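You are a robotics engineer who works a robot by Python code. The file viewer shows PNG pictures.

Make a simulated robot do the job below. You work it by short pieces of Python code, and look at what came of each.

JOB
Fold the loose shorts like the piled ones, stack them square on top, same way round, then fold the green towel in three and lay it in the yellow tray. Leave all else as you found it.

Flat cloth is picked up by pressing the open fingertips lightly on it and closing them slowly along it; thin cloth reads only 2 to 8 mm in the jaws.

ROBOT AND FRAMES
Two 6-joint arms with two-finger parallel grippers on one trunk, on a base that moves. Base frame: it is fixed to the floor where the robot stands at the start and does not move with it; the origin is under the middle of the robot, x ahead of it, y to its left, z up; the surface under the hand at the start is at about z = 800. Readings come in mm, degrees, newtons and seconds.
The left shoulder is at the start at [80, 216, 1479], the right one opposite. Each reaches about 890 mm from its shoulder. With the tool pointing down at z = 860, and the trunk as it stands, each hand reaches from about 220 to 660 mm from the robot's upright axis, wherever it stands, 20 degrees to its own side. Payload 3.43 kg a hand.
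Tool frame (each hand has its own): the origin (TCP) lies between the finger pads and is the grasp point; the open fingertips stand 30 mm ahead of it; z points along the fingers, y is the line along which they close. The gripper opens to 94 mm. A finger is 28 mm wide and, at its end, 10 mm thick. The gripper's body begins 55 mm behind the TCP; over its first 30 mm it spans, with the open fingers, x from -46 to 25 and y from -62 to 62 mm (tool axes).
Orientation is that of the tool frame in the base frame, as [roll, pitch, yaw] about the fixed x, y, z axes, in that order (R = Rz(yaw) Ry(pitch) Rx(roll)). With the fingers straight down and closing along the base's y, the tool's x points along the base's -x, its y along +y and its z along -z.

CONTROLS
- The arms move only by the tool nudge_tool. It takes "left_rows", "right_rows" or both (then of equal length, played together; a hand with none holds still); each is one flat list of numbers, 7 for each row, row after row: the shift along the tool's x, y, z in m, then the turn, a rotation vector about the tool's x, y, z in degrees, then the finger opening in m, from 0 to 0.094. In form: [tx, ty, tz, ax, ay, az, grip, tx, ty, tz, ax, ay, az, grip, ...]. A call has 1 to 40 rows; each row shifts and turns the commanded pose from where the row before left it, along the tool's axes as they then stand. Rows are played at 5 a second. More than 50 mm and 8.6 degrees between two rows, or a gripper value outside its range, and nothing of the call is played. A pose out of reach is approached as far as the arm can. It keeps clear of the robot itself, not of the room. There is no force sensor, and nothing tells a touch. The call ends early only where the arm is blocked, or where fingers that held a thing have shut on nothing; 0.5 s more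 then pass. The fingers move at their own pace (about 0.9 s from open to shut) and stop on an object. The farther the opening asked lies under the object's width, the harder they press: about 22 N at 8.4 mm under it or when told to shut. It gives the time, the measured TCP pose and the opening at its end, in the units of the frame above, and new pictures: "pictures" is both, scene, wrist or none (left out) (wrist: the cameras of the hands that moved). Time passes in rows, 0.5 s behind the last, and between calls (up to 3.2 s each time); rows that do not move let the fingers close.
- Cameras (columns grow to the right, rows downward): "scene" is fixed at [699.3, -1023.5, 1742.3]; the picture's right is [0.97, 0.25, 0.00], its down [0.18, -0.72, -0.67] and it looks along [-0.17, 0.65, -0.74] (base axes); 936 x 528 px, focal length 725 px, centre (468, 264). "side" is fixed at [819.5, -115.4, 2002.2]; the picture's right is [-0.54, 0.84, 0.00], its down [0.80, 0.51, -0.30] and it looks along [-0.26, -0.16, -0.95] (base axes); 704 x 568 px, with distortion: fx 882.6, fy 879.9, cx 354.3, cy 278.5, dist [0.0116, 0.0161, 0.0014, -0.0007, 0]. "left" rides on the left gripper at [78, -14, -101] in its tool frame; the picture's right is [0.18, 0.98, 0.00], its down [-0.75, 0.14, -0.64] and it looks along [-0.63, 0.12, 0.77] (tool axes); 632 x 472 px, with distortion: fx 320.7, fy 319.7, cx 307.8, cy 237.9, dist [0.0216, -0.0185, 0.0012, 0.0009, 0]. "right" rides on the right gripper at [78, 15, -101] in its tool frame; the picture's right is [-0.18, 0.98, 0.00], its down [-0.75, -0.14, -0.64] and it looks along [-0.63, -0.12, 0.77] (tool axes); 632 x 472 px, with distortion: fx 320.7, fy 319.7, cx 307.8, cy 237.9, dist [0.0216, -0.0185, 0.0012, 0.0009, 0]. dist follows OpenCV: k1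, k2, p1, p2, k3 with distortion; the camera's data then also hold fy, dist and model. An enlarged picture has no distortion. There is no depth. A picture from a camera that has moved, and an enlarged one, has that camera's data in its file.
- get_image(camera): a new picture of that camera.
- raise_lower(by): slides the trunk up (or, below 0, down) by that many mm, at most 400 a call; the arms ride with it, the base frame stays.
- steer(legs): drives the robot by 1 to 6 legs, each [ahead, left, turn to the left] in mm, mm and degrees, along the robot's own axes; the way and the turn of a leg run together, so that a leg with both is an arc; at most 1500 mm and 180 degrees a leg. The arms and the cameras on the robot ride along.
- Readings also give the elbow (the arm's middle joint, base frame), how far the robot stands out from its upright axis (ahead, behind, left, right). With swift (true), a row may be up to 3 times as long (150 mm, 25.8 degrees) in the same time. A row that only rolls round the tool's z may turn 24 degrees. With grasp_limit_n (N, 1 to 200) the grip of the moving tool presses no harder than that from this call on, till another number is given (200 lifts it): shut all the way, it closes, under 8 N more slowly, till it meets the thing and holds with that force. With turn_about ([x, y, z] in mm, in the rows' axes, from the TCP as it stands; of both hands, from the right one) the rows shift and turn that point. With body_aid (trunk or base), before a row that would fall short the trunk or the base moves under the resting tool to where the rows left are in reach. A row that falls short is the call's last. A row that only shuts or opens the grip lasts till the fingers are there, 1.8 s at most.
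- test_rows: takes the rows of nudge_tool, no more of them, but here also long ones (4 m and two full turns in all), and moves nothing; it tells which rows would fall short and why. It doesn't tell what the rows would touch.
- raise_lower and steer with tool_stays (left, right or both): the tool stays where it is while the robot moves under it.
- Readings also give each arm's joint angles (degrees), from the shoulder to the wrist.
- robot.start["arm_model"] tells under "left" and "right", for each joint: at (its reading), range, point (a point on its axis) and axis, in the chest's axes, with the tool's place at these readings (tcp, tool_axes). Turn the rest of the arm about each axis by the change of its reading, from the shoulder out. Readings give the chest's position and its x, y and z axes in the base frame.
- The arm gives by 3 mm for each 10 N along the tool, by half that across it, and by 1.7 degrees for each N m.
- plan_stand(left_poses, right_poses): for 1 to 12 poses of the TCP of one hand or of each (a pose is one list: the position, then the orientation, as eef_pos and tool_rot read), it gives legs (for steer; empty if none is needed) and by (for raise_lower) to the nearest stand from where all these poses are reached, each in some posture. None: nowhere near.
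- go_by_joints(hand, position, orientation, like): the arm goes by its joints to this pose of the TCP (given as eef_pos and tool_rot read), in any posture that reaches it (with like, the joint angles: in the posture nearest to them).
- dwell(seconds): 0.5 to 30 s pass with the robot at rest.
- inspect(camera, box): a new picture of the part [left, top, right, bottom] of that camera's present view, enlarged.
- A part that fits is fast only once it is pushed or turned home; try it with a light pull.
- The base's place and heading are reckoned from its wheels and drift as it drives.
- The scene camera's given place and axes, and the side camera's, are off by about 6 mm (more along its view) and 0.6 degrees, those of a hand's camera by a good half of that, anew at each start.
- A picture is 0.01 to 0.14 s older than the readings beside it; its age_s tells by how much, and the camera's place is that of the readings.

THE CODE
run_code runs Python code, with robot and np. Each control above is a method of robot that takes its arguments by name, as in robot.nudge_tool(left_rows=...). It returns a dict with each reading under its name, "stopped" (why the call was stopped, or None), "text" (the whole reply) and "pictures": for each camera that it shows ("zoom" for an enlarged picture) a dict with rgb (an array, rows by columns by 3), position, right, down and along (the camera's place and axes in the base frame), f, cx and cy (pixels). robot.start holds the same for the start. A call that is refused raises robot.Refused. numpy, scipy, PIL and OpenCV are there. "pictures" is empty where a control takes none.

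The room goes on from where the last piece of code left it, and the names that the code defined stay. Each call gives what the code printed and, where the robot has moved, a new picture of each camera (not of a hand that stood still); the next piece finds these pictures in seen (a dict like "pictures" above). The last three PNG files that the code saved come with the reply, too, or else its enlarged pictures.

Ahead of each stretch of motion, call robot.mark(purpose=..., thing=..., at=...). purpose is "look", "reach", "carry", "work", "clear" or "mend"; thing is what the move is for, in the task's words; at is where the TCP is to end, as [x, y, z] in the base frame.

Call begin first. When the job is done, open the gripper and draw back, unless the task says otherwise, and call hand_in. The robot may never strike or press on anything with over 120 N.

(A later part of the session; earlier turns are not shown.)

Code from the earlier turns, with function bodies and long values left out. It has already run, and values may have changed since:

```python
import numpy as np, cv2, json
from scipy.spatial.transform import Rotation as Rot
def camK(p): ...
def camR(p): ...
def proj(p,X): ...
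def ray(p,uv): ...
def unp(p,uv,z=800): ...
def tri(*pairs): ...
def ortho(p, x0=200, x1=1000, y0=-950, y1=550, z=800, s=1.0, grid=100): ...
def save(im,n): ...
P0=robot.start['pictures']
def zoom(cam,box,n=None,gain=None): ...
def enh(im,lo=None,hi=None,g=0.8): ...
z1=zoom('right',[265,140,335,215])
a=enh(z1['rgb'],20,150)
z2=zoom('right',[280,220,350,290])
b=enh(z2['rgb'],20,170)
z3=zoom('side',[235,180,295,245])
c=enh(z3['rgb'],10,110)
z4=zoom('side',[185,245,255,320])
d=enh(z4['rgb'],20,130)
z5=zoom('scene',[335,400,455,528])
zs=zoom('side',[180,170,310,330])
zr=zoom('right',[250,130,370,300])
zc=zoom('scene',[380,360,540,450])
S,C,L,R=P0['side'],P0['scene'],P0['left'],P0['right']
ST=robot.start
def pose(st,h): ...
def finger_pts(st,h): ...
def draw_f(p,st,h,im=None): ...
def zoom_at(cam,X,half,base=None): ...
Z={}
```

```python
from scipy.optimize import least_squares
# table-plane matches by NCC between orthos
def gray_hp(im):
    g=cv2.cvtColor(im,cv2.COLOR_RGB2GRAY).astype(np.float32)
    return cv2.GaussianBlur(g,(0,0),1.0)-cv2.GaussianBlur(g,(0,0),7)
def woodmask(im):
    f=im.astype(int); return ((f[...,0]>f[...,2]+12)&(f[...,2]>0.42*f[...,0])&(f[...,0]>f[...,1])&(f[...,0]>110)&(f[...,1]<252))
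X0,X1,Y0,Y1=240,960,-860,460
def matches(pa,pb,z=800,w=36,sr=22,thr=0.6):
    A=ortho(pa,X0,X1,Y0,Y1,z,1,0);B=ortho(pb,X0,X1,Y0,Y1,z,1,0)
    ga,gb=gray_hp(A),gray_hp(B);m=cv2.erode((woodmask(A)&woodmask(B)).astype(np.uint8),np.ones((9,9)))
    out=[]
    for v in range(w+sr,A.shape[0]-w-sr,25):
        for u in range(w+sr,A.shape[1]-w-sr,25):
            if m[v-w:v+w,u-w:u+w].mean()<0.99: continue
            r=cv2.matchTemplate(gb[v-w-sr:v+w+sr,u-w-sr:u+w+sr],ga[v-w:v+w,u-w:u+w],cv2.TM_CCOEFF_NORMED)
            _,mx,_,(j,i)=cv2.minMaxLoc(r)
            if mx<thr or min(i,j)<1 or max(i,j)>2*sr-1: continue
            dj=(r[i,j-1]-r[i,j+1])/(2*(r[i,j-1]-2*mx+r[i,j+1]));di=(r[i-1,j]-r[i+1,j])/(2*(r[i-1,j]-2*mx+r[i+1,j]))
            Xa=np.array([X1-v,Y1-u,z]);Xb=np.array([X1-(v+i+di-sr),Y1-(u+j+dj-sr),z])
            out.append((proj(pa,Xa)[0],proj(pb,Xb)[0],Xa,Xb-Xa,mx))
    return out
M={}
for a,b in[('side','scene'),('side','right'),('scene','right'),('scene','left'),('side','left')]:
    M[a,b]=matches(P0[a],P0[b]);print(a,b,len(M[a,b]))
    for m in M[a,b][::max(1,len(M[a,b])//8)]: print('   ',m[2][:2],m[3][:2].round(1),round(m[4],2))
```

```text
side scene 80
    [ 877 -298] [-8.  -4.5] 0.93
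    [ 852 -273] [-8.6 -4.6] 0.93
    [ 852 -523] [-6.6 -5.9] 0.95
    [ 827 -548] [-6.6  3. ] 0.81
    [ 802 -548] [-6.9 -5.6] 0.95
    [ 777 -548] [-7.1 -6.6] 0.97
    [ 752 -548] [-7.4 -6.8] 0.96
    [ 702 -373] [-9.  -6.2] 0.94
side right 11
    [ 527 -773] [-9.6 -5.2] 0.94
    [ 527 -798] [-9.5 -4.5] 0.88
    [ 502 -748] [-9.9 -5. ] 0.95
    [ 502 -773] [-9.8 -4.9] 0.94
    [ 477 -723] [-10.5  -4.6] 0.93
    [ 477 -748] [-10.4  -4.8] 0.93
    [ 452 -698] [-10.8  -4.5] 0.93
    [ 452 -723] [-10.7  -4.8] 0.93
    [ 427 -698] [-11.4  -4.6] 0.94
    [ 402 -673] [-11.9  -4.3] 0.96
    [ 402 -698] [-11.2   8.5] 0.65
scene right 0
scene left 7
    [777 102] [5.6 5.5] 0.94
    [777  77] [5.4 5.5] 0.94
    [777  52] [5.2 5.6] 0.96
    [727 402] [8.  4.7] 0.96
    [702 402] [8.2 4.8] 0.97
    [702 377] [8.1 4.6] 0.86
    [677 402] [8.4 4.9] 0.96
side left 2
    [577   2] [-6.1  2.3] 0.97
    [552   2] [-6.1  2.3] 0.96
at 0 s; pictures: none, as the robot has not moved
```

```python
CAMS=['scene','side','left','right']
def corr(p,x):
    # x: rotvec(deg) in camera axes, shift (mm) in camera axes
    q=dict(p);Rm=camR(p);q['position']=p['position']+Rm.T@x[3:6]
    R2=Rot.from_rotvec(np.radians(x[:3])).as_matrix()@Rm
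    q['right'],q['down'],q['along']=R2;return q
OBS3=[]  # (cam, picdict, X, uv)
def add3(cam,p,X,uv,s): OBS3.append((cam,{k:v for k,v in p.items() if k!='rgb'},np.array(X,float),np.array(uv,float),s))
fl,fr=finger_pts(ST,'left'),finger_pts(ST,'right')
def off(cam,p,X,d,s): add3(cam,p,X,proj(p,X)[0]+d,s)
off('scene',Z['scene','left'],fl[2:4].mean(0),[-21,17],2);off('scene',Z['scene','left'],fl[4:6].mean(0),[-22,16],2)
off('scene',Z['scene','right'],fr[2:4].mean(0),[-18,22],2);off('scene',Z['scene','right'],fr[4:6].mean(0),[-18,18],2)
off('side',Z['side','left'],fl[[0,3]].mean(0),[-19,19],3);off('side',Z['side','left'],fl[[4,7]].mean(0),[-21,19],3)
off('side',Z['side','right'],fr[[4,7]].mean(0),[-10,29],3);off('side',Z['side','right'],fr[[0,3]].mean(0),[-11,27],3)
off('left',P0['left'],fl[1],[-0.5,0],1.5);off('left',P0['left'],fl[5],[-2,0],1.5)
off('right',P0['right'],fr[1],[4,-2],1.5);off('right',P0['right'],fr[5],[6,-3],1.5)
# free points
FP=[[('side',zs,[446,225]),('right',zr,[324,165]),('scene',zc,[279,161])],
    [('left',P0['left'],[297,223]),('side',P0['side'],[496.5,536.5])],
    [('left',P0['left'],[392,69.5]),('side',P0['side'],[600.7,441]),('scene',P0['scene'],[507,156.3])]]
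FP=FP[:2]
def resid(x):
    cs={c:x[6*i:6*i+6] for i,c in enumerate(CAMS)};zt=x[24];r=[]
    for c in CAMS:
        k=1 if c in('scene','side') else 0.55
        r+=list(cs[c][:3]/(0.5*k))+list(cs[c][3:]/(np.array([5,5,8])*k))
    r.append((zt-800)/8)
    for cam,p,X,uv,s in OBS3: r+=list((proj(corr(p,cs[cam]),X)[0]-uv)/s)
    for (a,b),ms in M.items():
        ms=[m for m in ms if m[4]>0.9]
        if not ms: continue
        A=np.atleast_2d(unp(corr(P0[a],cs[a]),[m[0] for m in ms],zt));B=np.atleast_2d(unp(corr(P0[b],cs[b]),[m[1] for m in ms],zt))
        r+=list(((A-B)[:,:2]/(0.25*np.sqrt(len(ms)))).ravel())
    for f in FP:
        prs=[(corr(p,cs[c]),uv) for c,p,uv in f]
        A=np.zeros((3,3));bb=np.zeros(3);LL=[]
        for p,uv in prs:
            d=ray(p,uv)[0];Mx=np.eye(3)-np.outer(d,d);A+=Mx;bb+=Mx@p['position'];LL.append((Mx,p['position']))
        X=np.linalg.solve(A,bb)
        for Mx,o in LL: r+=list(Mx@(X-o)/1.0)
    return np.array(r)
x0=np.zeros(25);x0[24]=800
sol=least_squares(resid,x0,loss='soft_l1')
CS={c:sol.x[6*i:6*i+6] for i,c in enumerate(CAMS)};ZT=sol.x[24]
print({c:v.round(2) for c,v in CS.items()},ZT,sol.cost)
print(resid(sol.x)[25:49].round(1))
def cc(cam,p): return corr(p,CS[cam])
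S,C,L,R=[cc(c,P0[c]) for c in('side','scene','left','right')]
zs,zr,zc=cc('side',zs),cc('right',zr),cc('scene',zc)
print('A',tri((zs,[446,225]),(zr,[324,165]),(zc,[279,161])))
print('B',tri((zs,[308,494]),(zr,[403,362])), tri((zs,[308,494]),(zc,[672,150])), tri((zs,[348,420]),(zr,[403,362])),tri((zs,[348,420]),(zc,[672,150])),tri((zr,[403,362]),(zc,[672,150])))
for a,b in[([342,176],[363,326]),([243,302],[513,368]),([457,455],[560,205]),([552,313],[434,182])]: print(tri((S,a),(C,b)))
```

```text
{'scene': array([-0.16, -0.23, -0.27,  0.07, -1.23,  1.37]), 'side': array([-0.29, -0.22,  0.05, -1.14, -0.43, -9.77]), 'left': array([-0.07, -0.17,  0.05, -0.58,  0.98, -3.92]), 'right': array([ 0.2 , -0.2 ,  0.  , -2.33,  0.15,  2.1 ])} 800.4097466305928 9.595533892745761
[-0.1 -1.  -0.1 -0.7  0.3 -0.1 -0.1  1.  -0.3 -0.  -1.  -0.7 -0.3 -0.2
  1.1  0.9  2.5  0.4 -0.4 -0.  -1.1 -0.2  0.1  0.1]
A (array([ 496.4, -460.6,  810.3]), [0.5, 0.3, 0.3])
B (array([ 618.8, -443.9,  800.6]), [0.8, 0.8]) (array([ 608.2, -439.9,  817.5]), [13.4, 13.4]) (array([ 590.3, -441.6,  829.1]), [0.5, 0.5]) (array([ 592.6, -442.2,  825.5]), [3.0, 3.0]) (array([ 595.4, -442.2,  824.3]), [0.1, 0.1])
(array([ 382.6, -410.4,  861. ]), [0.6, 0.6])
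(array([ 615.1, -424.2,  853.4]), [2.9, 2.9])
(array([632.2, -72.5, 860.4]), [2.2, 2.2])
(array([396.5, -60.2, 853.7]), [1.7, 1.7])
at 0 s; pictures: none, as the robot has not moved
```

```python
def zoomc(cam,box): return cc(cam,zoom(cam,box))
pc=zoomc('scene',[465,60,665,205]);pl=zoomc('left',[280,0,632,270]);ps=zoomc('side',[480,410,704,568])
save(enh(pc['rgb'],0,230,0.7),'a.png');save(enh(pl['rgb'],0,230,0.7),'b.png');save(enh(ps['rgb'],0,230,0.7),'c.png')
```

```text
at 0 s; pictures: a.png, b.png, c.png
```

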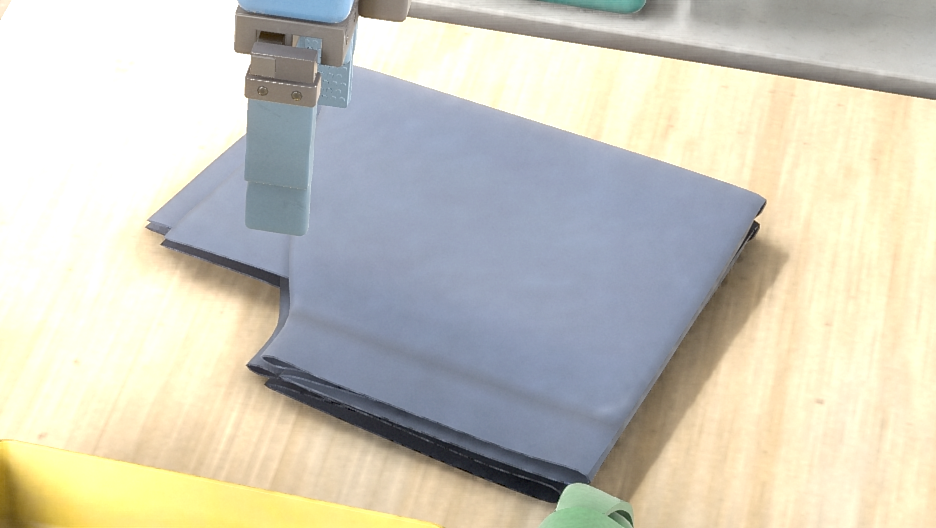

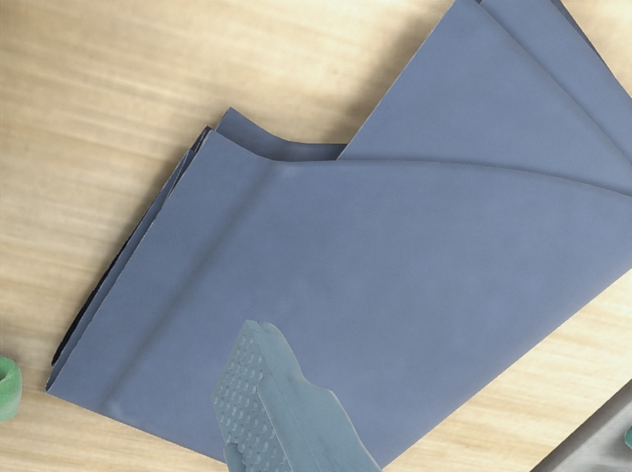

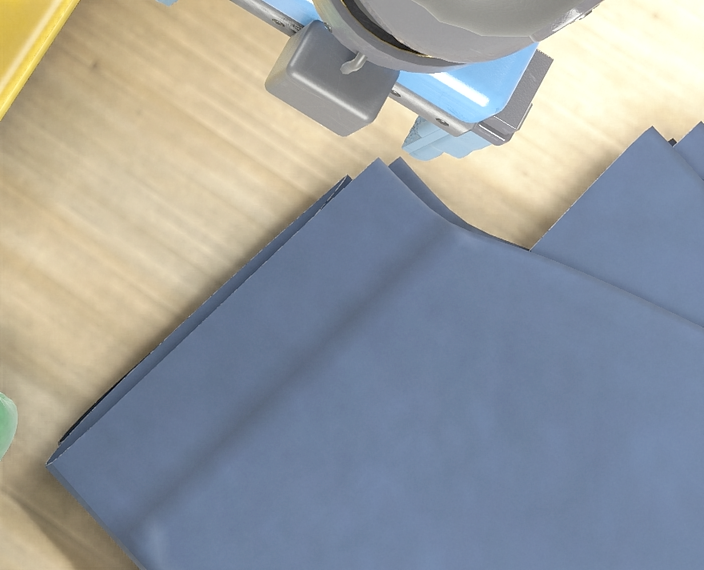

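```python
print('waist side top',tri((pc,[263,357]),(pl,[212,128]),(ps,[379,157])))
print('waist side 2nd',tri((pc,[247,366]),(pl,[230,107]),(ps,[400,156])))
print('waist side lower',tri((pc,[264,386]),(pl,[207,125]),(ps,[345,176])))
print('waist centre',tri((pl,[46,391]),(ps,[47,464])))
print('leg corner 1',tri((pc,[164,238]),(ps,[653,126])))
print('leg corner 2',tri((pc,[147,220]),(ps,[701,121])))
print('notch',tri((pc,[289,278]),(ps,[529,250]),(pl,[337,159])))
for z in(820,825,830): print(z,unp(pc,[[766,200],[362,68],[590,480],[147,220],[164,238]],z).round(0).tolist())
save(ortho(pc,350,800,-20,420,826,2,50),'a.png');save(ortho(pl,350,800,-20,420,826,2,50),'b.png')
```

```text
waist side top (array([506.3,  79.4, 821.4]), [1.1, 0.3, 0.8])
waist side 2nd (array([496.7,  89.4, 805.3]), [0.5, 0.4, 0.7])
waist side lower (array([510.6,  78.4, 800.4]), [2.2, 4.0, 5.9])
waist centre (array([690.8,  22.6, 822.3]), [0.2, 0.2])
leg corner 1 (array([430. , 172.8, 818.3]), [0.3, 0.3])
leg corner 2 (array([416. , 189.8, 816. ]), [0.2, 0.2])
notch (array([507. , 150.6, 821.6]), [0.6, 0.9, 0.6])
820 [[760.0, 289.0, 820.0], [510.0, 365.0, 820.0], [691.0, 25.0, 820.0], [417.0, 184.0, 820.0], [431.0, 170.0, 820.0]]
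825 [[760.0, 282.0, 825.0], [511.0, 357.0, 825.0], [692.0, 19.0, 825.0], [419.0, 178.0, 825.0], [432.0, 164.0, 825.0]]
830 [[760.0, 275.0, 830.0], [512.0, 350.0, 830.0], [692.0, 14.0, 830.0], [421.0, 171.0, 830.0], [434.0, 158.0, 830.0]]
at 0 s; pictures: a.png, b.png
```

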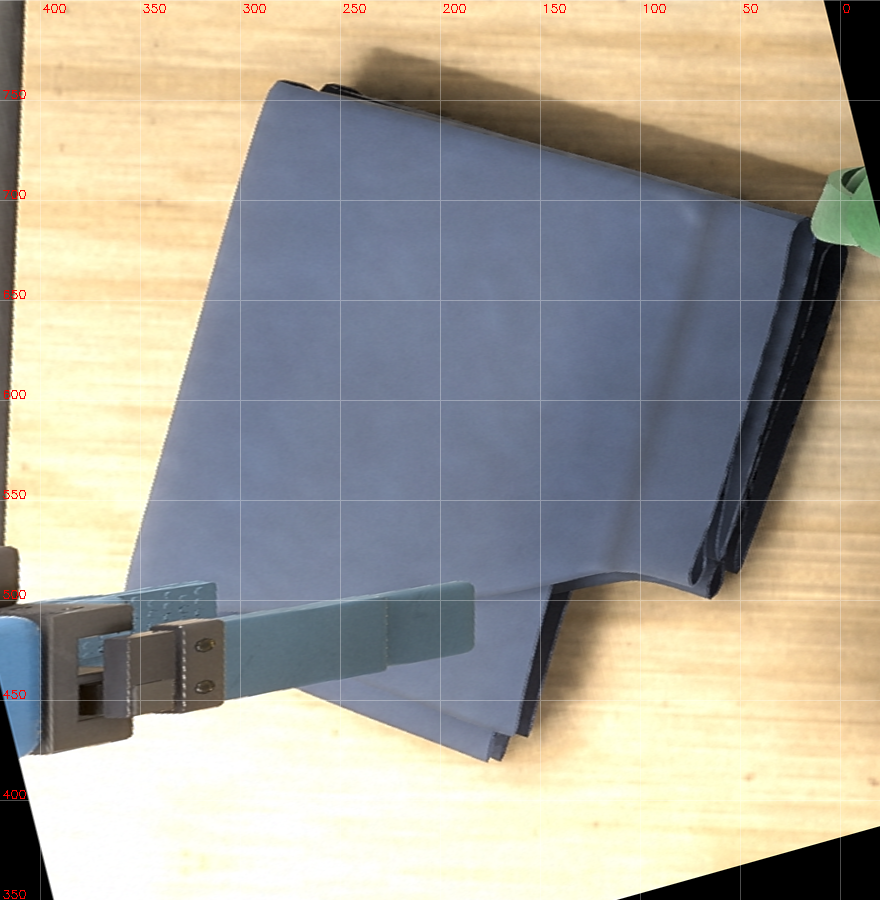

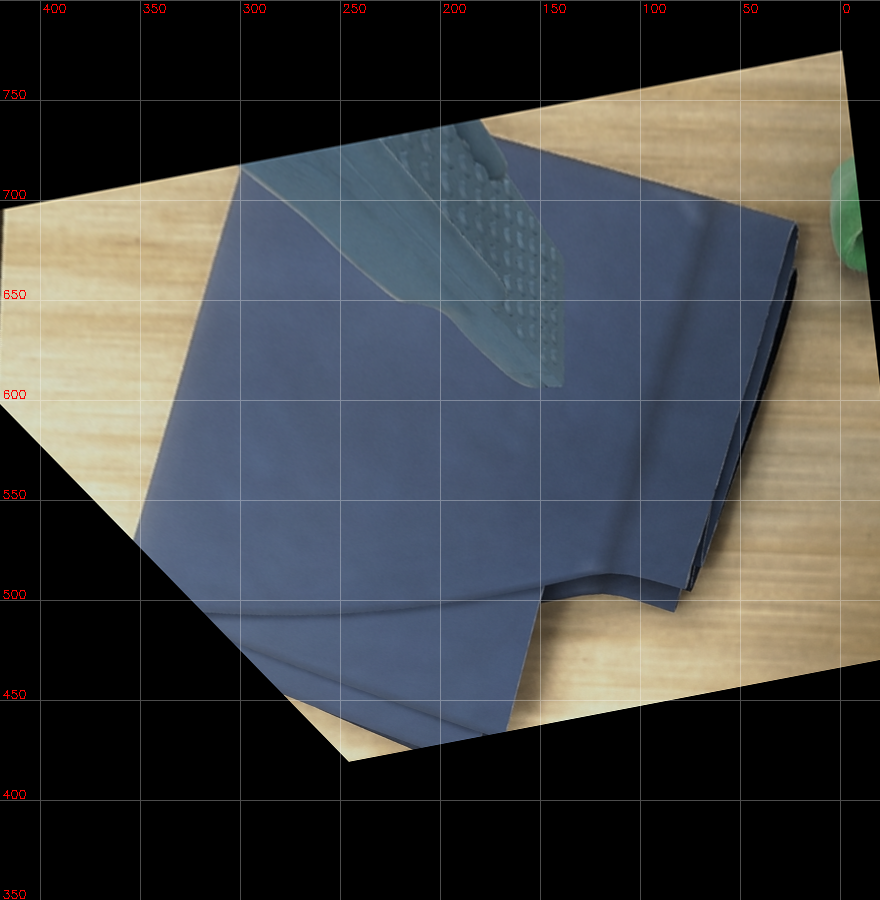

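```python
e1=zoomc('side',[0,0,220,180]);e2=zoomc('right',[0,220,130,440]);e3=zoomc('scene',[640,0,936,230])
save(e1['rgb'],'a.png');save(e2['rgb'],'b.png');save(enh(e3['rgb'],120,255,1.5),'c.png')
```

```text
at 0 s; pictures: a.png, b.png, c.png
```

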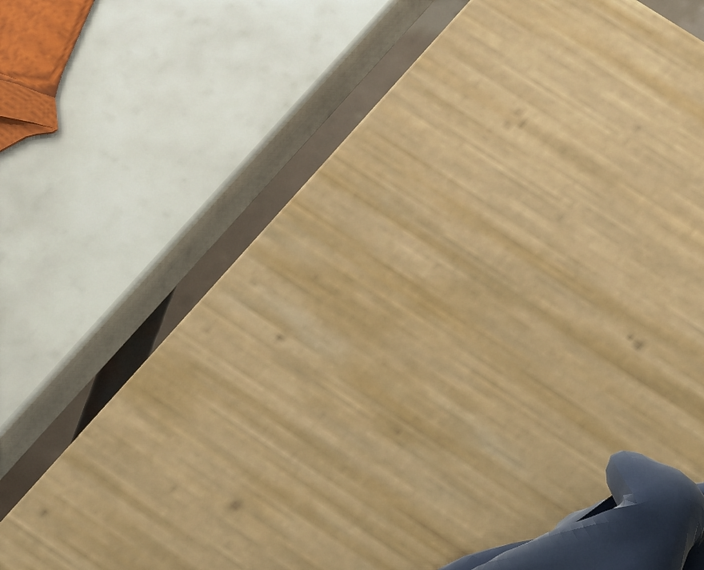

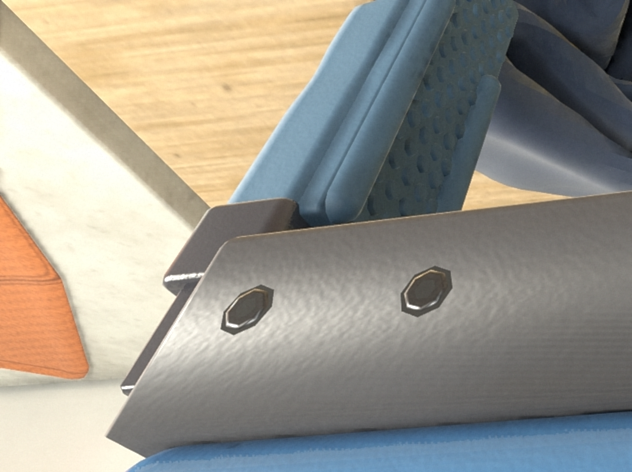

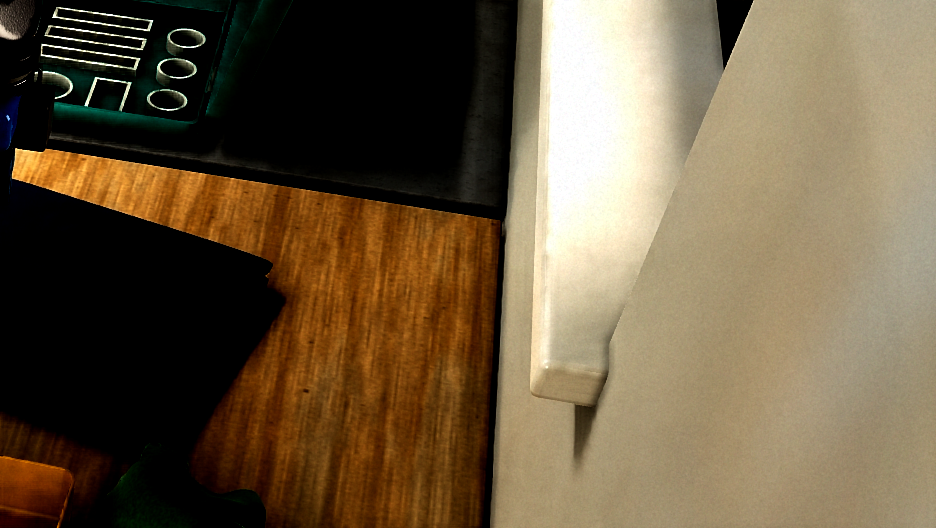

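```python
def plane_of(p,a,b):
    d=ray(p,[a,b]);n=np.cross(d[0],d[1]);n/=np.linalg.norm(n);return n,n@p['position']
def line_at_x(pl1,pl2,x):
    A=np.array([pl1[0],pl2[0],[1,0,0]]);return np.linalg.solve(A,[pl1[1],pl2[1],x]).round(0)
a=plane_of(e1,[391,0],[0,437]);b=plane_of(e2,[0,38],[190,238])
print('neighbour top edge',line_at_x(a,b,450),line_at_x(a,b,600))
a=plane_of(e1,[469,0],[0,521]);b=plane_of(e2,[3,0],[208,207])
print('table edge',line_at_x(a,b,450),line_at_x(a,b,600))
print(unp(e1,[[469,0],[0,521],[637,0],[704,42]],800.4).round(0))
print('orange',tri((e1,[55,130]),(e2,[62,282])))
for z in (800,820): print(unp(e1,[[55,130],[94,0],[0,150]],z).round(0),unp(e2,[[0,200],[62,282],[88,376]],z).round(0))
print('back edge',unp(S,[[0,428],[183,567]],800.4).round(0),unp(C,[[746,96],[723,527]],800.4).round(0))
print('front edge',unp(C,[[446,49],[172,527]],800.4).round(0))
# sill end, where it meets the wall (x~965)
for uv in ([576,404],[590,406],[609,365]):
    d=ray(e3,uv)[0];t=(962-e3['position'][0])/d[0];print((e3['position']+t*d).round(0))
print(unp(e3,[531,394],1010).round(0))
```

```text
neighbour top edge [ 450. -905.  784.] [ 600. -898.  802.]
table edge [ 450. -865.  798.] [ 600. -869.  800.]
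[[ 268. -857.  800.]
 [ 623. -870.  800.]
 [ 222. -785.  800.]
 [ 224. -742.  800.]]
orange (array([ 526.5, -814. ,  966.5]), [48.7, 48.7])
[[  441.  -985.   800.]
 [  371. -1017.   800.]
 [  465. -1001.   800.]] [[  630. -1018.   800.]
 [  737. -1061.   800.]
 [  897. -1173.   800.]]
[[  447.  -971.   820.]
 [  378. -1002.   820.]
 [  471.  -987.   820.]] [[  610.  -981.   820.]
 [  710. -1021.   820.]
 [  859. -1125.   820.]]
back edge [[ 927. -614.  800.]
 [ 940. -298.  800.]] [[ 969.  440.  800.]
 [ 932. -568.  800.]]
front edge [[ 274.  465.  800.]
 [ 227. -743.  800.]]
[962. -69. 995.]
[ 962. -101. 1020.]
[ 962. -104. 1057.]
[ 928.  -85. 1010.]
at 0 s; pictures: none, as the robot has not moved
```

```python
b1=zoomc('scene',[90,150,390,420]);b2=zoomc('side',[470,0,704,320])
save(b1['rgb'],'a.png');save(b2['rgb'],'b.png')
save(np.hstack([ortho(C,-500,500,-500,500,z,0.6,100) for z in(150,280)]),'c.png')
```

```text
at 0 s; pictures: a.png, b.png, c.png
```

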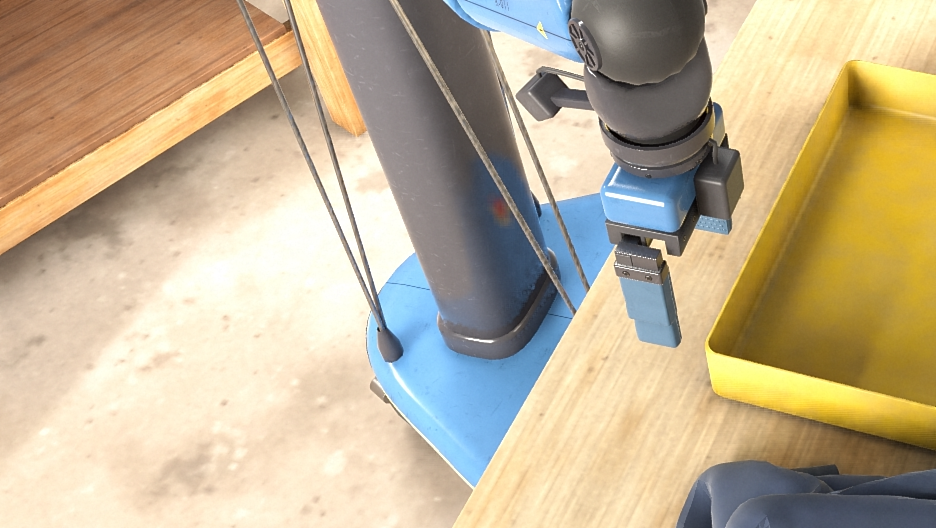

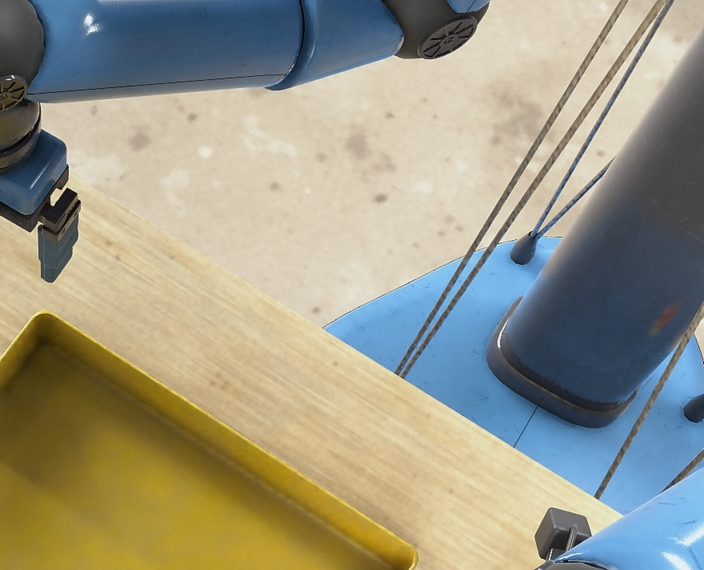

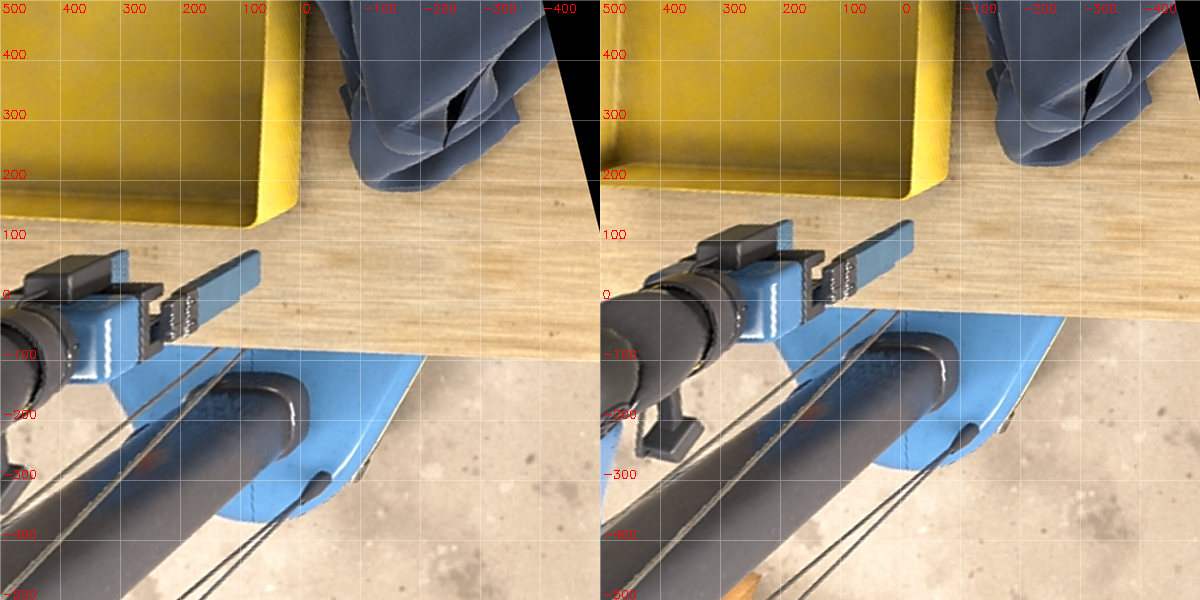

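```python
AM=robot.start['arm_model']
JI=[0,1,3,4,5,6]
def rod(a,t):
    K=np.array([[0,-a[2],a[1]],[a[2],0,-a[0]],[-a[1],a[0],0]]);return np.eye(3)+np.sin(t)*K+(1-np.cos(t))*K@K
AMX={h:dict(at=np.array(AM[h]['at']),pt=np.array(AM[h]['point']),ax=np.array([np.array(a)/max(np.linalg.norm(a),1e-9) for a in AM[h]['axis']]),rg=np.array(AM[h]['range']),tcp=np.array(AM[h]['tcp']),R=Rot.from_matrix(np.array(AM[h]['tool_axes']).T).as_matrix()) for h in AM}
def fk(h,q):
    m=AMX[h];Rm=np.eye(3);t=np.zeros(3);pts=[];axs=[]
    for i in JI:
        pts.append(Rm@m['pt'][i]+t);axs.append(Rm@m['ax'][i])
        Ri=rod(m['ax'][i],np.radians(q[i]-m['at'][i]));t=Rm@(m['pt'][i]-Ri@m['pt'][i])+t;Rm=Rm@Ri
    return Rm@m['tcp']+t,Rm@m['R'],np.array(pts),np.array(axs)
def ik(h,p,Rm,q0,it=60):
    m=AMX[h];q=np.array(q0,float)
    for k in range(it):
        pp,RR,pts,axs=fk(h,q)
        e=np.r_[(p-pp)/200,Rot.from_matrix(Rm@RR.T).as_rotvec()]
        if np.linalg.norm(e)<1e-3: break
        J=np.vstack([np.cross(axs,pp-pts).T/200,axs.T])
        dq=np.linalg.solve(J.T@J+1e-3*np.eye(6),J.T@e);dq*=min(1,0.4/np.abs(dq).max())
        q[JI]+=np.degrees(dq);q=np.clip(q,m['rg'][:,0],m['rg'][:,1])
    pp,RR,pts,_=fk(h,q)
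    return q,np.linalg.norm(p-pp),np.degrees(np.linalg.norm(Rot.from_matrix(Rm@RR.T).as_rotvec())),pts
def Rz(d): return Rot.from_euler('z',d,degrees=True).as_matrix()
def Ry(d): return Rot.from_euler('y',d,degrees=True).as_matrix()
def Rx(d): return Rot.from_euler('x',d,degrees=True).as_matrix()
RD=np.diag([-1.,1,-1])
def TR(yaw=0,tilt=0,az=None):
    "tool down, turned by yaw about z; then fingers tilted by tilt toward the azimuth az (default: yaw)"
    az=yaw if az is None else az
    return Rz(az)@Ry(-tilt)@Rz(-az)@Rz(yaw)@RD
def ikw(h,p,Rm,stand,q0=None):
    x,y,hd,cz=stand;W=Rz(hd);o=np.array([x,y,cz])
    q,ep,er,pts=ik(h,W.T@(np.array(p,float)-o),W.T@Rm,AMX[h]['at'] if q0 is None else q0)
    return q,ep,er,pts@W.T+o
def margin(h,q):
    rg=AMX[h]['rg'];return min(np.minimum(q-rg[:,0],rg[:,1]-q)[JI])
for h in('left','right'):
    _,_,pts,_=fk(h,AMX[h]['at']);print(np.linalg.norm(pts[2]-pts[1]),np.linalg.norm(pts[4]-pts[2]))
print(TR(0,30).round(2))
for cz in(1479,1400,1300,1200):
    s=''
    for x in range(200,900,50):
        q,ep,er,pts=ikw('right',[x,-216,830],TR(),(0,0,0,cz));s+=f' {x}:{margin("right",q):.0f}/{pts[2][2]:.0f}' if ep<2 and er<1 else ''
    print(cz,s)
print(unp(C,[185,218],0))
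```

```text
364.3372476154476 319.6876287878528
364.25312627347483 319.8063632887876
[[-0.87  0.    0.5 ]
 [ 0.    1.    0.  ]
 [-0.5   0.   -0.87]]
1479  200:32/1159 250:37/1140 300:35/1125 350:33/1117 400:33/1115 450:34/1120 500:36/1134 550:41/1160 600:13/1238
1400  200:23/1092 250:24/1067 300:21/1050 350:19/1039 400:19/1036 450:19/1039 500:21/1050 550:25/1069 600:30/1101 650:27/1165
1300  200:4/994 250:6/965 300:2/946 350:1/938 400:0/936 450:1/942 500:4/953 550:7/971 600:12/998 650:18/1036 700:30/1107
1200  650:3/948 700:12/998
[-677.43086092  479.57471773    0.        ]
at 0 s; pictures: none, as the robot has not moved
```

```python
print('A seam end',tri((zs,[440,88]),(zr,[232,68])))
print('A edge in',unp(zs,[362,225],805).round(0),unp(zr,[258,204],805).round(0))
print('mid tip',tri((zs,[315,283]),(zr,[297,345])),tri((zs,[318,282]),(zr,[290,368])))
print('notch',tri((zs,[305,60]),(zr,[108,232])))
print('B pit',tri((zs,[245,335]),(zr,[255,405])))
print('B rear',tri((zs,[262,298]),(zr,[300,288])),tri((zs,[300,312]),(zr,[340,292])))
for z in(805,830,860): 
    print(z,unp(zs,[[175,468],[165,537],[522,35]],z).round(0).tolist())
print('top tip',tri((zs,[160,537]),(zc,[925,385])))
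o1=ortho(zs,400,700,-600,-400,815,2.5,50);o2=ortho(zr,400,700,-600,-400,815,2.5,50)
save(enh(np.hstack([o1,o2]),0,200),'a.png')
```

```text
A seam end (array([ 448.6, -489.7,  817.4]), [4.5, 4.5])
A edge in [ 513. -491.  805.] [ 513. -491.  805.]
mid tip (array([ 554.3, -480.9,  847.8]), [1.6, 1.6]) (array([ 555.7, -480.6,  857.8]), [5.0, 5.0])
notch (array([ 480.7, -534.5,  857.8]), [0.5, 0.5])
B pit (array([ 586.1, -499.3,  845.1]), [8.0, 8.0])
B rear (array([ 561.3, -493.6,  809.3]), [11.7, 11.7]) (array([ 559.5, -475. ,  818.1]), [11.2, 11.2])
805 [[640.0, -495.0, 805.0], [665.0, -481.0, 805.0], [407.0, -483.0, 805.0]]
830 [[643.0, -487.0, 830.0], [668.0, -474.0, 830.0], [415.0, -475.0, 830.0]]
860 [[648.0, -477.0, 860.0], [672.0, -465.0, 860.0], [426.0, -466.0, 860.0]]
top tip (array([ 667.7, -482.4,  807.3]), [1.3, 1.3])
at 0 s; pictures: a.png
```

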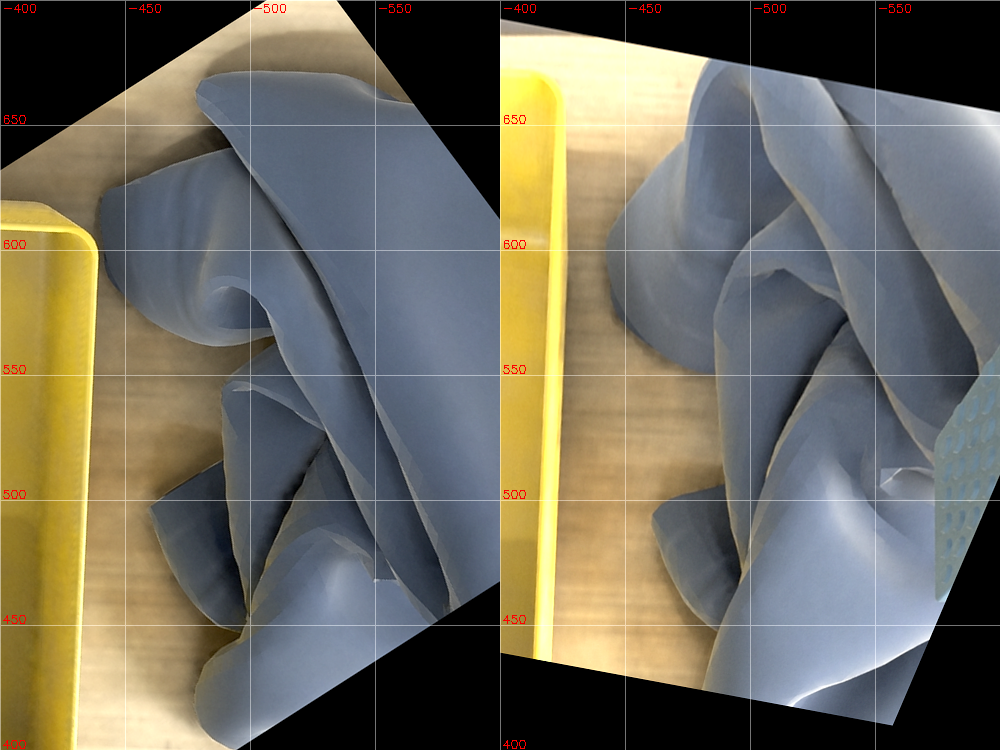

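```python
save(np.hstack([ortho(S,-1100,400,-1600,600,0,0.33,200),ortho(C,-1100,400,-1600,600,0,0.33,200)]),'a.png')
def line_at_z(p1,p2,z):
    return np.linalg.solve(np.array([p1[0],p2[0],[0,0,1]]),[p1[1],p2[1],z]).round(0)
sc_str={'r1':plane_of(b1,[392,0],[574,314]),'l':plane_of(b1,[492,50],[588,290]),'b1':plane_of(b1,[240,0],[381,325]),'b2':plane_of(b1,[287,0],[383,325])}
sd_str={'s1':plane_of(b2,[624,0],[396,374]),'s2':plane_of(b2,[664,0],[402,377]),'s3':plane_of(b2,[700,305],[597,497]),'s4':plane_of(b2,[670,3],[533,236])}
for a in sc_str:
    for b in sd_str:
        print(a,b,[line_at_z(sc_str[a],sd_str[b],z)[:2].tolist() for z in(300,800,1400)])
```

```text
r1 s1 [[142.0, -161.0], [19.0, -149.0], [-130.0, -135.0]]
r1 s2 [[142.0, -161.0], [-1.0, -130.0], [-172.0, -93.0]]
r1 s3 [[-129.0, 104.0], [-170.0, 35.0], [-219.0, -48.0]]
r1 s4 [[85.0, -105.0], [-20.0, -112.0], [-146.0, -120.0]]
l s1 [[147.0, -161.0], [88.0, -149.0], [18.0, -134.0]]
l s2 [[146.0, -161.0], [76.0, -134.0], [-9.0, -102.0]]
l s3 [[-68.0, 105.0], [-62.0, 37.0], [-54.0, -45.0]]
l s4 [[101.0, -105.0], [57.0, -111.0], [4.0, -118.0]]
b1 s1 [[-171.0, -163.0], [-176.0, -150.0], [-183.0, -136.0]]
b1 s2 [[-189.0, -144.0], [-207.0, -120.0], [-228.0, -91.0]]
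b1 s3 [[-431.0, 100.0], [-357.0, 32.0], [-269.0, -48.0]]
b1 s4 [[-224.0, -109.0], [-212.0, -114.0], [-198.0, -120.0]]
b2 s1 [[-178.0, -163.0], [-133.0, -150.0], [-79.0, -135.0]]
b2 s2 [[-194.0, -144.0], [-156.0, -122.0], [-111.0, -97.0]]
b2 s3 [[-398.0, 100.0], [-286.0, 33.0], [-152.0, -47.0]]
b2 s4 [[-224.0, -109.0], [-164.0, -113.0], [-92.0, -119.0]]
at 0 s; pictures: a.png
```

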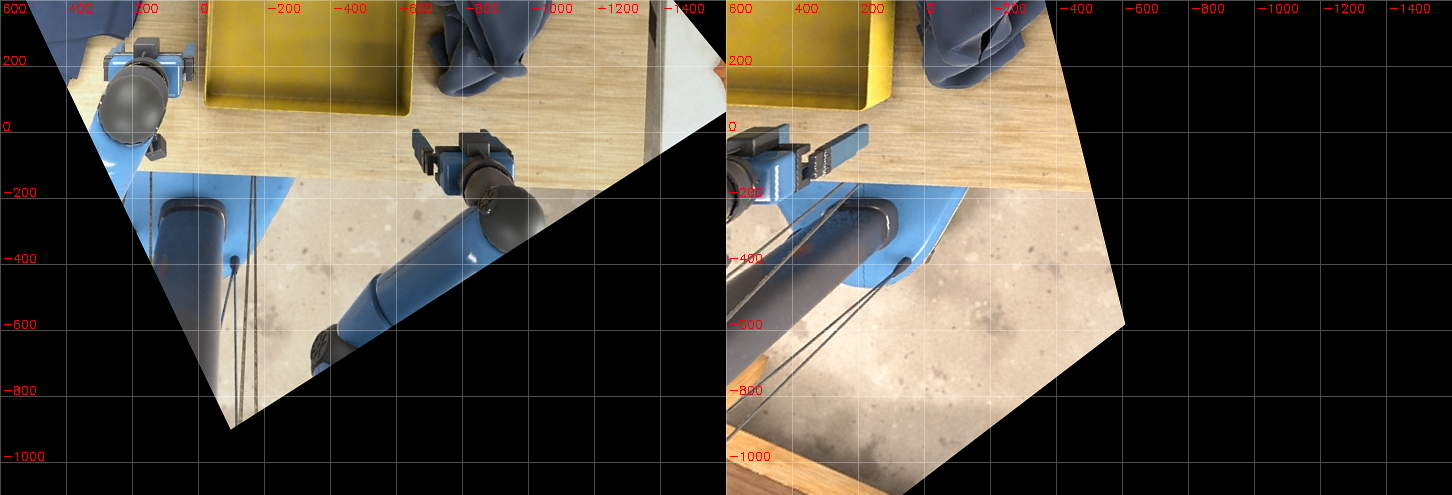

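```python
from scipy.interpolate import PchipInterpolator
from scipy.spatial.transform import Slerp
HS=('left','right')
CMD={};GR={'left':94.,'right':94.}
def sync(r,hands=HS):
    global ST
    ST=r
    for h in hands: CMD[h]=pose(r,h)
sync(robot.start)
def stand():
    c=ST['chest position'];ax=np.array(ST['chest axes'][0]);return (c[0],c[1],np.degrees(np.arctan2(ax[1],ax[0])),c[2])
def rep(r):
    print('t',r['time_s'],'stopped',r['stopped'],'base',r['robot x, y, heading'],'chest',r['chest position'])
    for h in HS: print(' ',h,r[h+'_eef_pos'],r[h+'_tool_rot'],'gap',r[h+'_finger_gap'],'q',r[h+'_joint angles'],'cmd err',(np.array(r[h+'_eef_pos'])-CMD[h][0]).round(1))
def path(h,wps,start=None):
    "wps: (row index, p|None, R|None, grip|None); smooth through them"
    p,Rm=start[:2] if start else CMD[h];g=start[2] if start else GR[h]
    T=[0];Pp=[np.array(p,float)];Rr=[Rm];G=[g]
    for t,p,Rm,g in wps:
        T.append(t);Pp.append(Pp[-1] if p is None else np.array(p,float));Rr.append(Rr[-1] if Rm is None else Rm);G.append(G[-1] if g is None else g)
    T=np.array(T,float);ts=np.arange(1,int(T[-1])+1)
    Te=np.r_[-1,T,T[-1]+1]
    f=PchipInterpolator(Te,np.vstack([Pp[0],Pp,Pp[-1]]))
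    rr=Rot.from_matrix(np.array(Rr));ang=np.r_[0,np.cumsum((rr[1:]*rr[:-1].inv()).magnitude()+1e-6)]
    a=np.clip(PchipInterpolator(Te,np.r_[0,ang,ang[-1]])(ts),0,ang[-1])
    return list(zip(f(ts),Slerp(ang,rr)(a).as_matrix(),np.interp(ts,T,G)))
def rows_of(h,pts):
    p0,R0=CMD[h];out=[]
    for p,Rm,g in pts:
        out+=list(R0.T@(p-p0)/1000)+list(np.degrees(Rot.from_matrix(R0.T@Rm).as_rotvec()))+[float(np.clip(g,0,94))/1000];p0,R0=p,Rm
    return [float(v) for v in out]
def segd(a,b,c,d):
    t=np.linspace(0,1,12)[:,None];A=a+(b-a)*t;B=c+(d-c)*t
    return np.linalg.norm(A[:,None]-B[None],axis=2).min()
def caps(pts,p,Rm):
    return [(pts[1],pts[2],58),(pts[2],pts[4],48),(pts[4],p-Rm[:,2]*100,47),(p+Rm@[-8,-35,-80],p+Rm@[-8,35,-80],42),(p+Rm@[50,0,-110],p+Rm@[85,0,-110],24),(p-Rm[:,2]*50,p+Rm[:,2]*15,18)]
def check(PL,st=None,q0=None,verbose=True):
    st=st or stand();n=max(len(v) for v in PL.values())
    q={h:np.array(ST[h+'_joint angles']) for h in HS} if q0 is None else dict(q0)
    res={h:dict(err=0,mar=999,low=9999,dq=0,step=0,rot=0) for h in HS};cl=(999,-1);prev={h:None for h in HS}
    for i in range(n):
        cp={}
        for h in HS:
            p,Rm=(PL[h][min(i,len(PL[h])-1)][:2] if h in PL else CMD[h])
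            qq,ep,er,pts=ikw(h,p,Rm,st,q[h]);r=res[h]
            if i: r['dq']=max(r['dq'],np.abs(qq-q[h]).max());r['step']=max(r['step'],np.linalg.norm(p-prev[h][0]));r['rot']=max(r['rot'],np.degrees(Rot.from_matrix(Rm@prev[h][1].T).magnitude()))
            if ep+3*er>r['err']: r['err']=ep+3*er;r['at']=i
            r['mar']=min(r['mar'],margin(h,qq));r['low']=min(r['low'],pts[2][2]-55);r['ext']=min(r.get('ext',999),qq[3])
            q[h]=qq;cp[h]=caps(pts,np.array(p,float),Rm);prev[h]=(np.array(p,float),Rm)
        d=min(segd(a,b,c,e)-r1-r2 for a,b,r1 in cp['left'] for c,e,r2 in cp['right'])
        if d<cl[0]: cl=(d,i)
    if verbose:
        for h in HS: print(h,{k:round(float(v),1) for k,v in res[h].items()},q[h].round(0).tolist())
        print('arm-arm clearance',round(cl[0]),'at row',cl[1])
    return res,cl,q
def run(PL,pictures=None,**kw):
    global ST
    n=max(len(v) for v in PL.values())
    PL={h:v+[v[-1]]*(n-len(v)) for h,v in PL.items()}
    for s in range(0,n,40):
        args={h+'_rows':rows_of(h,v[s:s+40]) for h,v in PL.items()}
        if pictures and s+40>=n: args['pictures']=pictures
        r=robot.nudge_tool(**args,**kw);ST=r
        for h,v in PL.items(): e=v[s:s+40][-1];CMD[h]=(e[0],e[1]);GR[h]=e[2]
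        if r['stopped']: print('STOPPED',r['stopped'],r['text']);break
    rep(r);return r
for st in[(0,-600,10,1400),(0,-650,10,1400),(-20,-650,20,1400),(0,-720,10,1400),(0,-700,20,1400)]:
    for yaw in (90,-90):
        print(st,yaw);check({'left':[([490,-470,830],TR(yaw),0),([400,-455,870],TR(yaw),0)][1:],'right':[([598,-462,830],TR(yaw),0)]},st)
```

```text
(0, -600, 10, 1400) 90
left {'err': 0.0, 'mar': 12.0, 'low': 984.4, 'dq': 0.0, 'step': 0.0, 'rot': 0.0, 'at': 0.0, 'ext': 100.9} [-23.0, 2.0, 0.0, 101.0, 0.0, -103.0, 103.0]
right {'err': 9.3, 'mar': 17.4, 'low': 1135.7, 'dq': 0.0, 'step': 0.0, 'rot': 0.0, 'at': 0.0, 'ext': 19.4} [-25.0, 49.0, 0.0, 19.0, 0.0, -68.0, -55.0]
arm-arm clearance 30 at row 0
(0, -600, 10, 1400) -90
left {'err': 0.0, 'mar': 12.0, 'low': 984.4, 'dq': 0.0, 'step': 0.0, 'rot': 0.0, 'at': 0.0, 'ext': 100.9} [-23.0, 2.0, 0.0, 101.0, 0.0, -103.0, -77.0]
right {'err': 74.2, 'mar': 0.0, 'low': 1198.0, 'dq': 0.0, 'step': 0.0, 'rot': 0.0, 'at': 0.0, 'ext': 2.0} [-25.0, 60.0, 0.0, 2.0, 0.0, -55.0, 125.0]
arm-arm clearance 50 at row 0
(0, -650, 10, 1400) 90
left {'err': 0.1, 'mar': 11.8, 'low': 983.4, 'dq': 0.0, 'step': 0.0, 'rot': 0.0, 'at': 0.0, 'ext': 102.3} [-15.0, 1.0, 0.0, 102.0, -0.0, -103.0, 95.0]
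right {'err': 34.2, 'mar': 5.7, 'low': 1171.8, 'dq': 0.0, 'step': 0.0, 'rot': 0.0, 'at': 0.0, 'ext': 7.7} [-29.0, 56.0, 0.0, 8.0, 0.0, -63.0, -51.0]
arm-arm clearance 41 at row 0
(0, -650, 10, 1400) -90
left {'err': 0.0, 'mar': 11.8, 'low': 983.4, 'dq': 0.0, 'step': 0.0, 'rot': 0.0, 'at': 0.0, 'ext': 102.3} [-15.0, 1.0, 0.0, 102.0, -0.0, -103.0, -85.0]
right {'err': 37.6, 'mar': 22.9, 'low': 1128.7, 'dq': 0.0, 'step': 0.0, 'rot': 0.0, 'at': 0.0, 'ext': 24.9} [-29.0, 48.0, 0.0, 25.0, 0.0, -72.0, 129.0]
arm-arm clearance 36 at row 0
(-20, -650, 20, 1400) 90
left {'err': 0.0, 'mar': 13.9, 'low': 995.3, 'dq': 0.0, 'step': 0.0, 'rot': 0.0, 'at': 0.0, 'ext': 90.7} [-25.0, 10.0, 0.0, 91.0, 0.0, -101.0, 95.0]
right {'err': 15.7, 'mar': 0.0, 'low': 1181.3, 'dq': 0.0, 'step': 0.0, 'rot': 0.0, 'at': 0.0, 'ext': 2.0} [-18.0, 57.0, 0.0, 2.0, 0.0, -59.0, -52.0]
arm-arm clearance 44 at row 0
(-20, -650, 20, 1400) -90
left {'err': 0.0, 'mar': 13.9, 'low': 995.3, 'dq': 0.0, 'step': 0.0, 'rot': 0.0, 'at': 0.0, 'ext': 90.7} [-25.0, 10.0, 0.0, 91.0, 0.0, -101.0, -85.0]
right {'err': 16.8, 'mar': 22.9, 'low': 1123.7, 'dq': 0.0, 'step': 0.0, 'rot': 0.0, 'at': 0.0, 'ext': 24.9} [-18.0, 47.0, 0.0, 25.0, 0.0, -71.0, 128.0]
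arm-arm clearance 34 at row 0
(0, -720, 10, 1400) 90
left {'err': 0.1, 'mar': 11.8, 'low': 983.5, 'dq': 0.0, 'step': 0.0, 'rot': 0.0, 'at': 0.0, 'ext': 102.2} [-4.0, 1.0, 0.0, 102.0, -0.0, -103.0, 84.0]
right {'err': 73.6, 'mar': 8.3, 'low': 1173.5, 'dq': 0.0, 'step': 0.0, 'rot': 0.0, 'at': 0.0, 'ext': 10.3} [-33.0, 56.0, 0.0, 10.0, 0.0, -64.0, -47.0]
arm-arm clearance 49 at row 0
(0, -720, 10, 1400) -90
left {'err': 0.0, 'mar': 11.8, 'low': 983.5, 'dq': 0.0, 'step': 0.0, 'rot': 0.0, 'at': 0.0, 'ext': 102.2} [-4.0, 1.0, 0.0, 102.0, -0.0, -103.0, -96.0]
right {'err': 77.5, 'mar': 22.9, 'low': 1137.5, 'dq': 0.0, 'step': 0.0, 'rot': 0.0, 'at': 0.0, 'ext': 24.9} [-33.0, 49.0, 0.0, 25.0, 0.0, -73.0, 133.0]
arm-arm clearance 47 at row 0
(0, -700, 20, 1400) 90
left {'err': 0.0, 'mar': 13.0, 'low': 990.0, 'dq': 0.0, 'step': 0.0, 'rot': 0.0, 'at': 0.0, 'ext': 95.0} [-18.0, 7.0, 0.0, 95.0, -0.0, -102.0, 88.0]
right {'err': 30.2, 'mar': 0.0, 'low': 1185.3, 'dq': 0.0, 'step': 0.0, 'rot': 0.0, 'at': 0.0, 'ext': 2.0} [-23.0, 58.0, 0.0, 2.0, 0.0, -60.0, -47.0]
arm-arm clearance 50 at row 0
(0, -700, 20, 1400) -90
left {'err': 0.0, 'mar': 13.0, 'low': 990.0, 'dq': 0.0, 'step': 0.0, 'rot': 0.0, 'at': 0.0, 'ext': 95.0} [-18.0, 7.0, 0.0, 95.0, -0.0, -102.0, -92.0]
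right {'err': 31.3, 'mar': 22.9, 'low': 1127.2, 'dq': 0.0, 'step': 0.0, 'rot': 0.0, 'at': 0.0, 'ext': 24.9} [-23.0, 47.0, 0.0, 25.0, 0.0, -72.0, 133.0]
arm-arm clearance 45 at row 0
at 0 s; pictures: none, as the robot has not moved
```

```python
robot.mark(purpose='reach',thing='loose shorts',at=[490,-470,830])
r=robot.steer(legs=[[-150,-330,0]]);sync(r);rep(r);print(r['text'])
```

```text
t 3.6 stopped None base [-150.7, -329.8, 0.3] chest [-147.9, -328.3, 1479.3]
  left [384.6, -319.6, 1033.9] [179.9, 0.0, -179.7] gap 93.8 q [-24.8, 25.1, 0.0, 84.6, -0.1, -109.7, 24.9] cmd err [0. 0. 0.]
  right [245.4, -771.0, 1011.0] [-180.0, 0.0, -179.9] gap 93.8 q [36.2, 7.0, 0.0, 106.5, 0.0, -113.4, -36.2] cmd err [0. 0. 0.]
time_s: 3.6
left_eef_pos: [384.6, -319.6, 1033.9]
left_tool_rot: [179.9, 0.0, -179.7]
left_finger_gap: 93.8
left_joint angles: [-24.8, 25.1, 0.0, 84.6, -0.1, -109.7, 24.9]
left_elbow: [101.0, -189.0, 1167.0]
right_eef_pos: [245.4, -771.0, 1011.0]
right_tool_rot: [-180.0, 0.0, -179.9]
right_finger_gap: 93.8
right_joint angles: [36.2, 7.0, 0.0, 106.5, 0.0, -113.4, -36.2]
right_elbow: [-2.0, -590.0, 1124.0]
trunk travel left (down, up): [-811.0, 29.0]
robot x, y, heading: [-150.7, -329.8, 0.3]
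stands out: [580.0, 380.0, 360.0, 510.0]
chest position: [-147.9, -328.3, 1479.3]
chest axes: [[1.0, 0.0031, 0.0], [-0.0031, 1.0, 0.0008], [0.0, -0.0008, 1.0]]
at 4 s; pictures: scene, right, left, side
```

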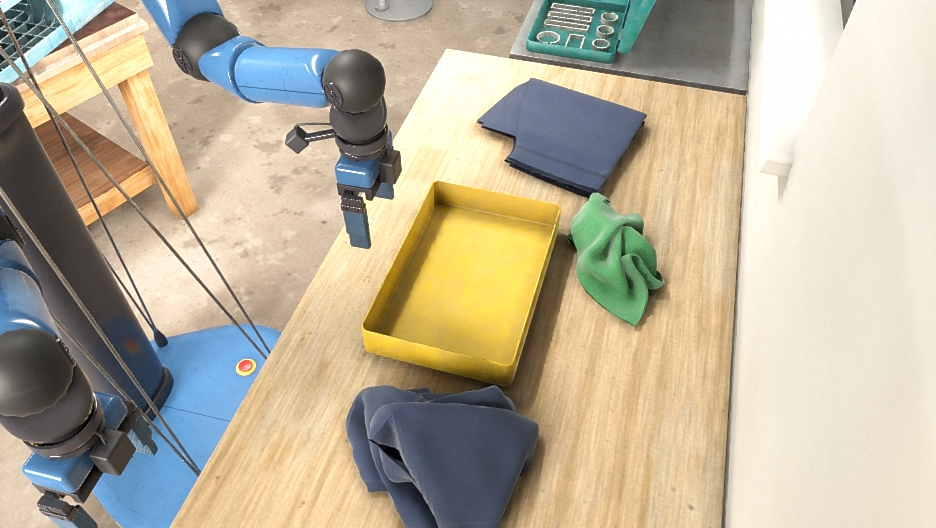

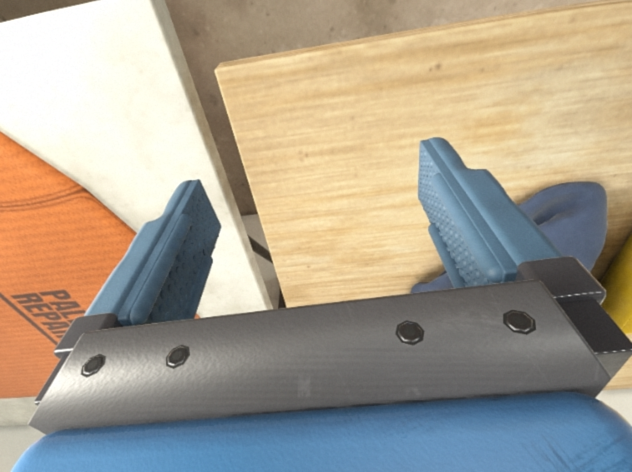

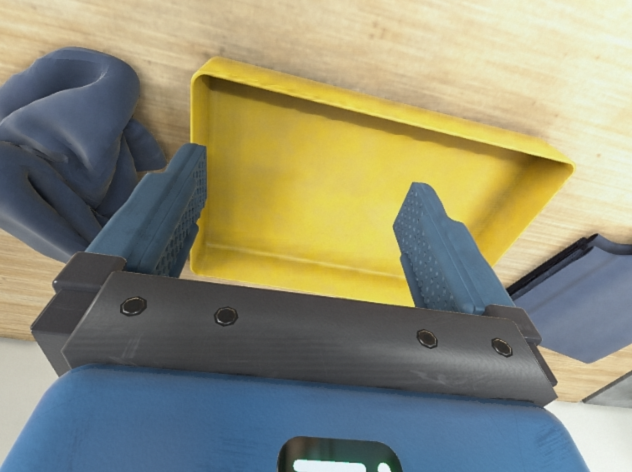

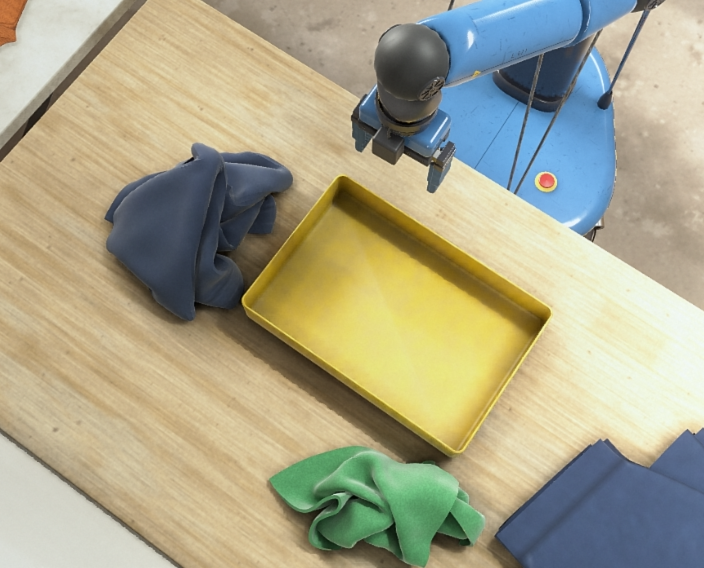

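```python
def cseen(): return {c:cc(c,p) for c,p in seen.items() if c in CS}
P1=cseen()
o=ortho(P1['right'],100,1000,-1400,-300,800,0.9,100);save(o,'a.png')
z=zoomc('right',[140,0,632,120]);save(enh(z['rgb'],30,200),'b.png')
save(np.hstack([ortho(P1['right'],100,600,-1300,-200,0,0.6,100),ortho(P1['side'],-400,100,-700,100,280,0.6,100)]),'c.png')
print(tri((P1['right'],[157,0]),(e1,[391,0])))
```

```text
(array([ 182. , -992.3,  584.8]), [35.2, 35.2])
at 4 s; pictures: a.png, b.png, c.png
```

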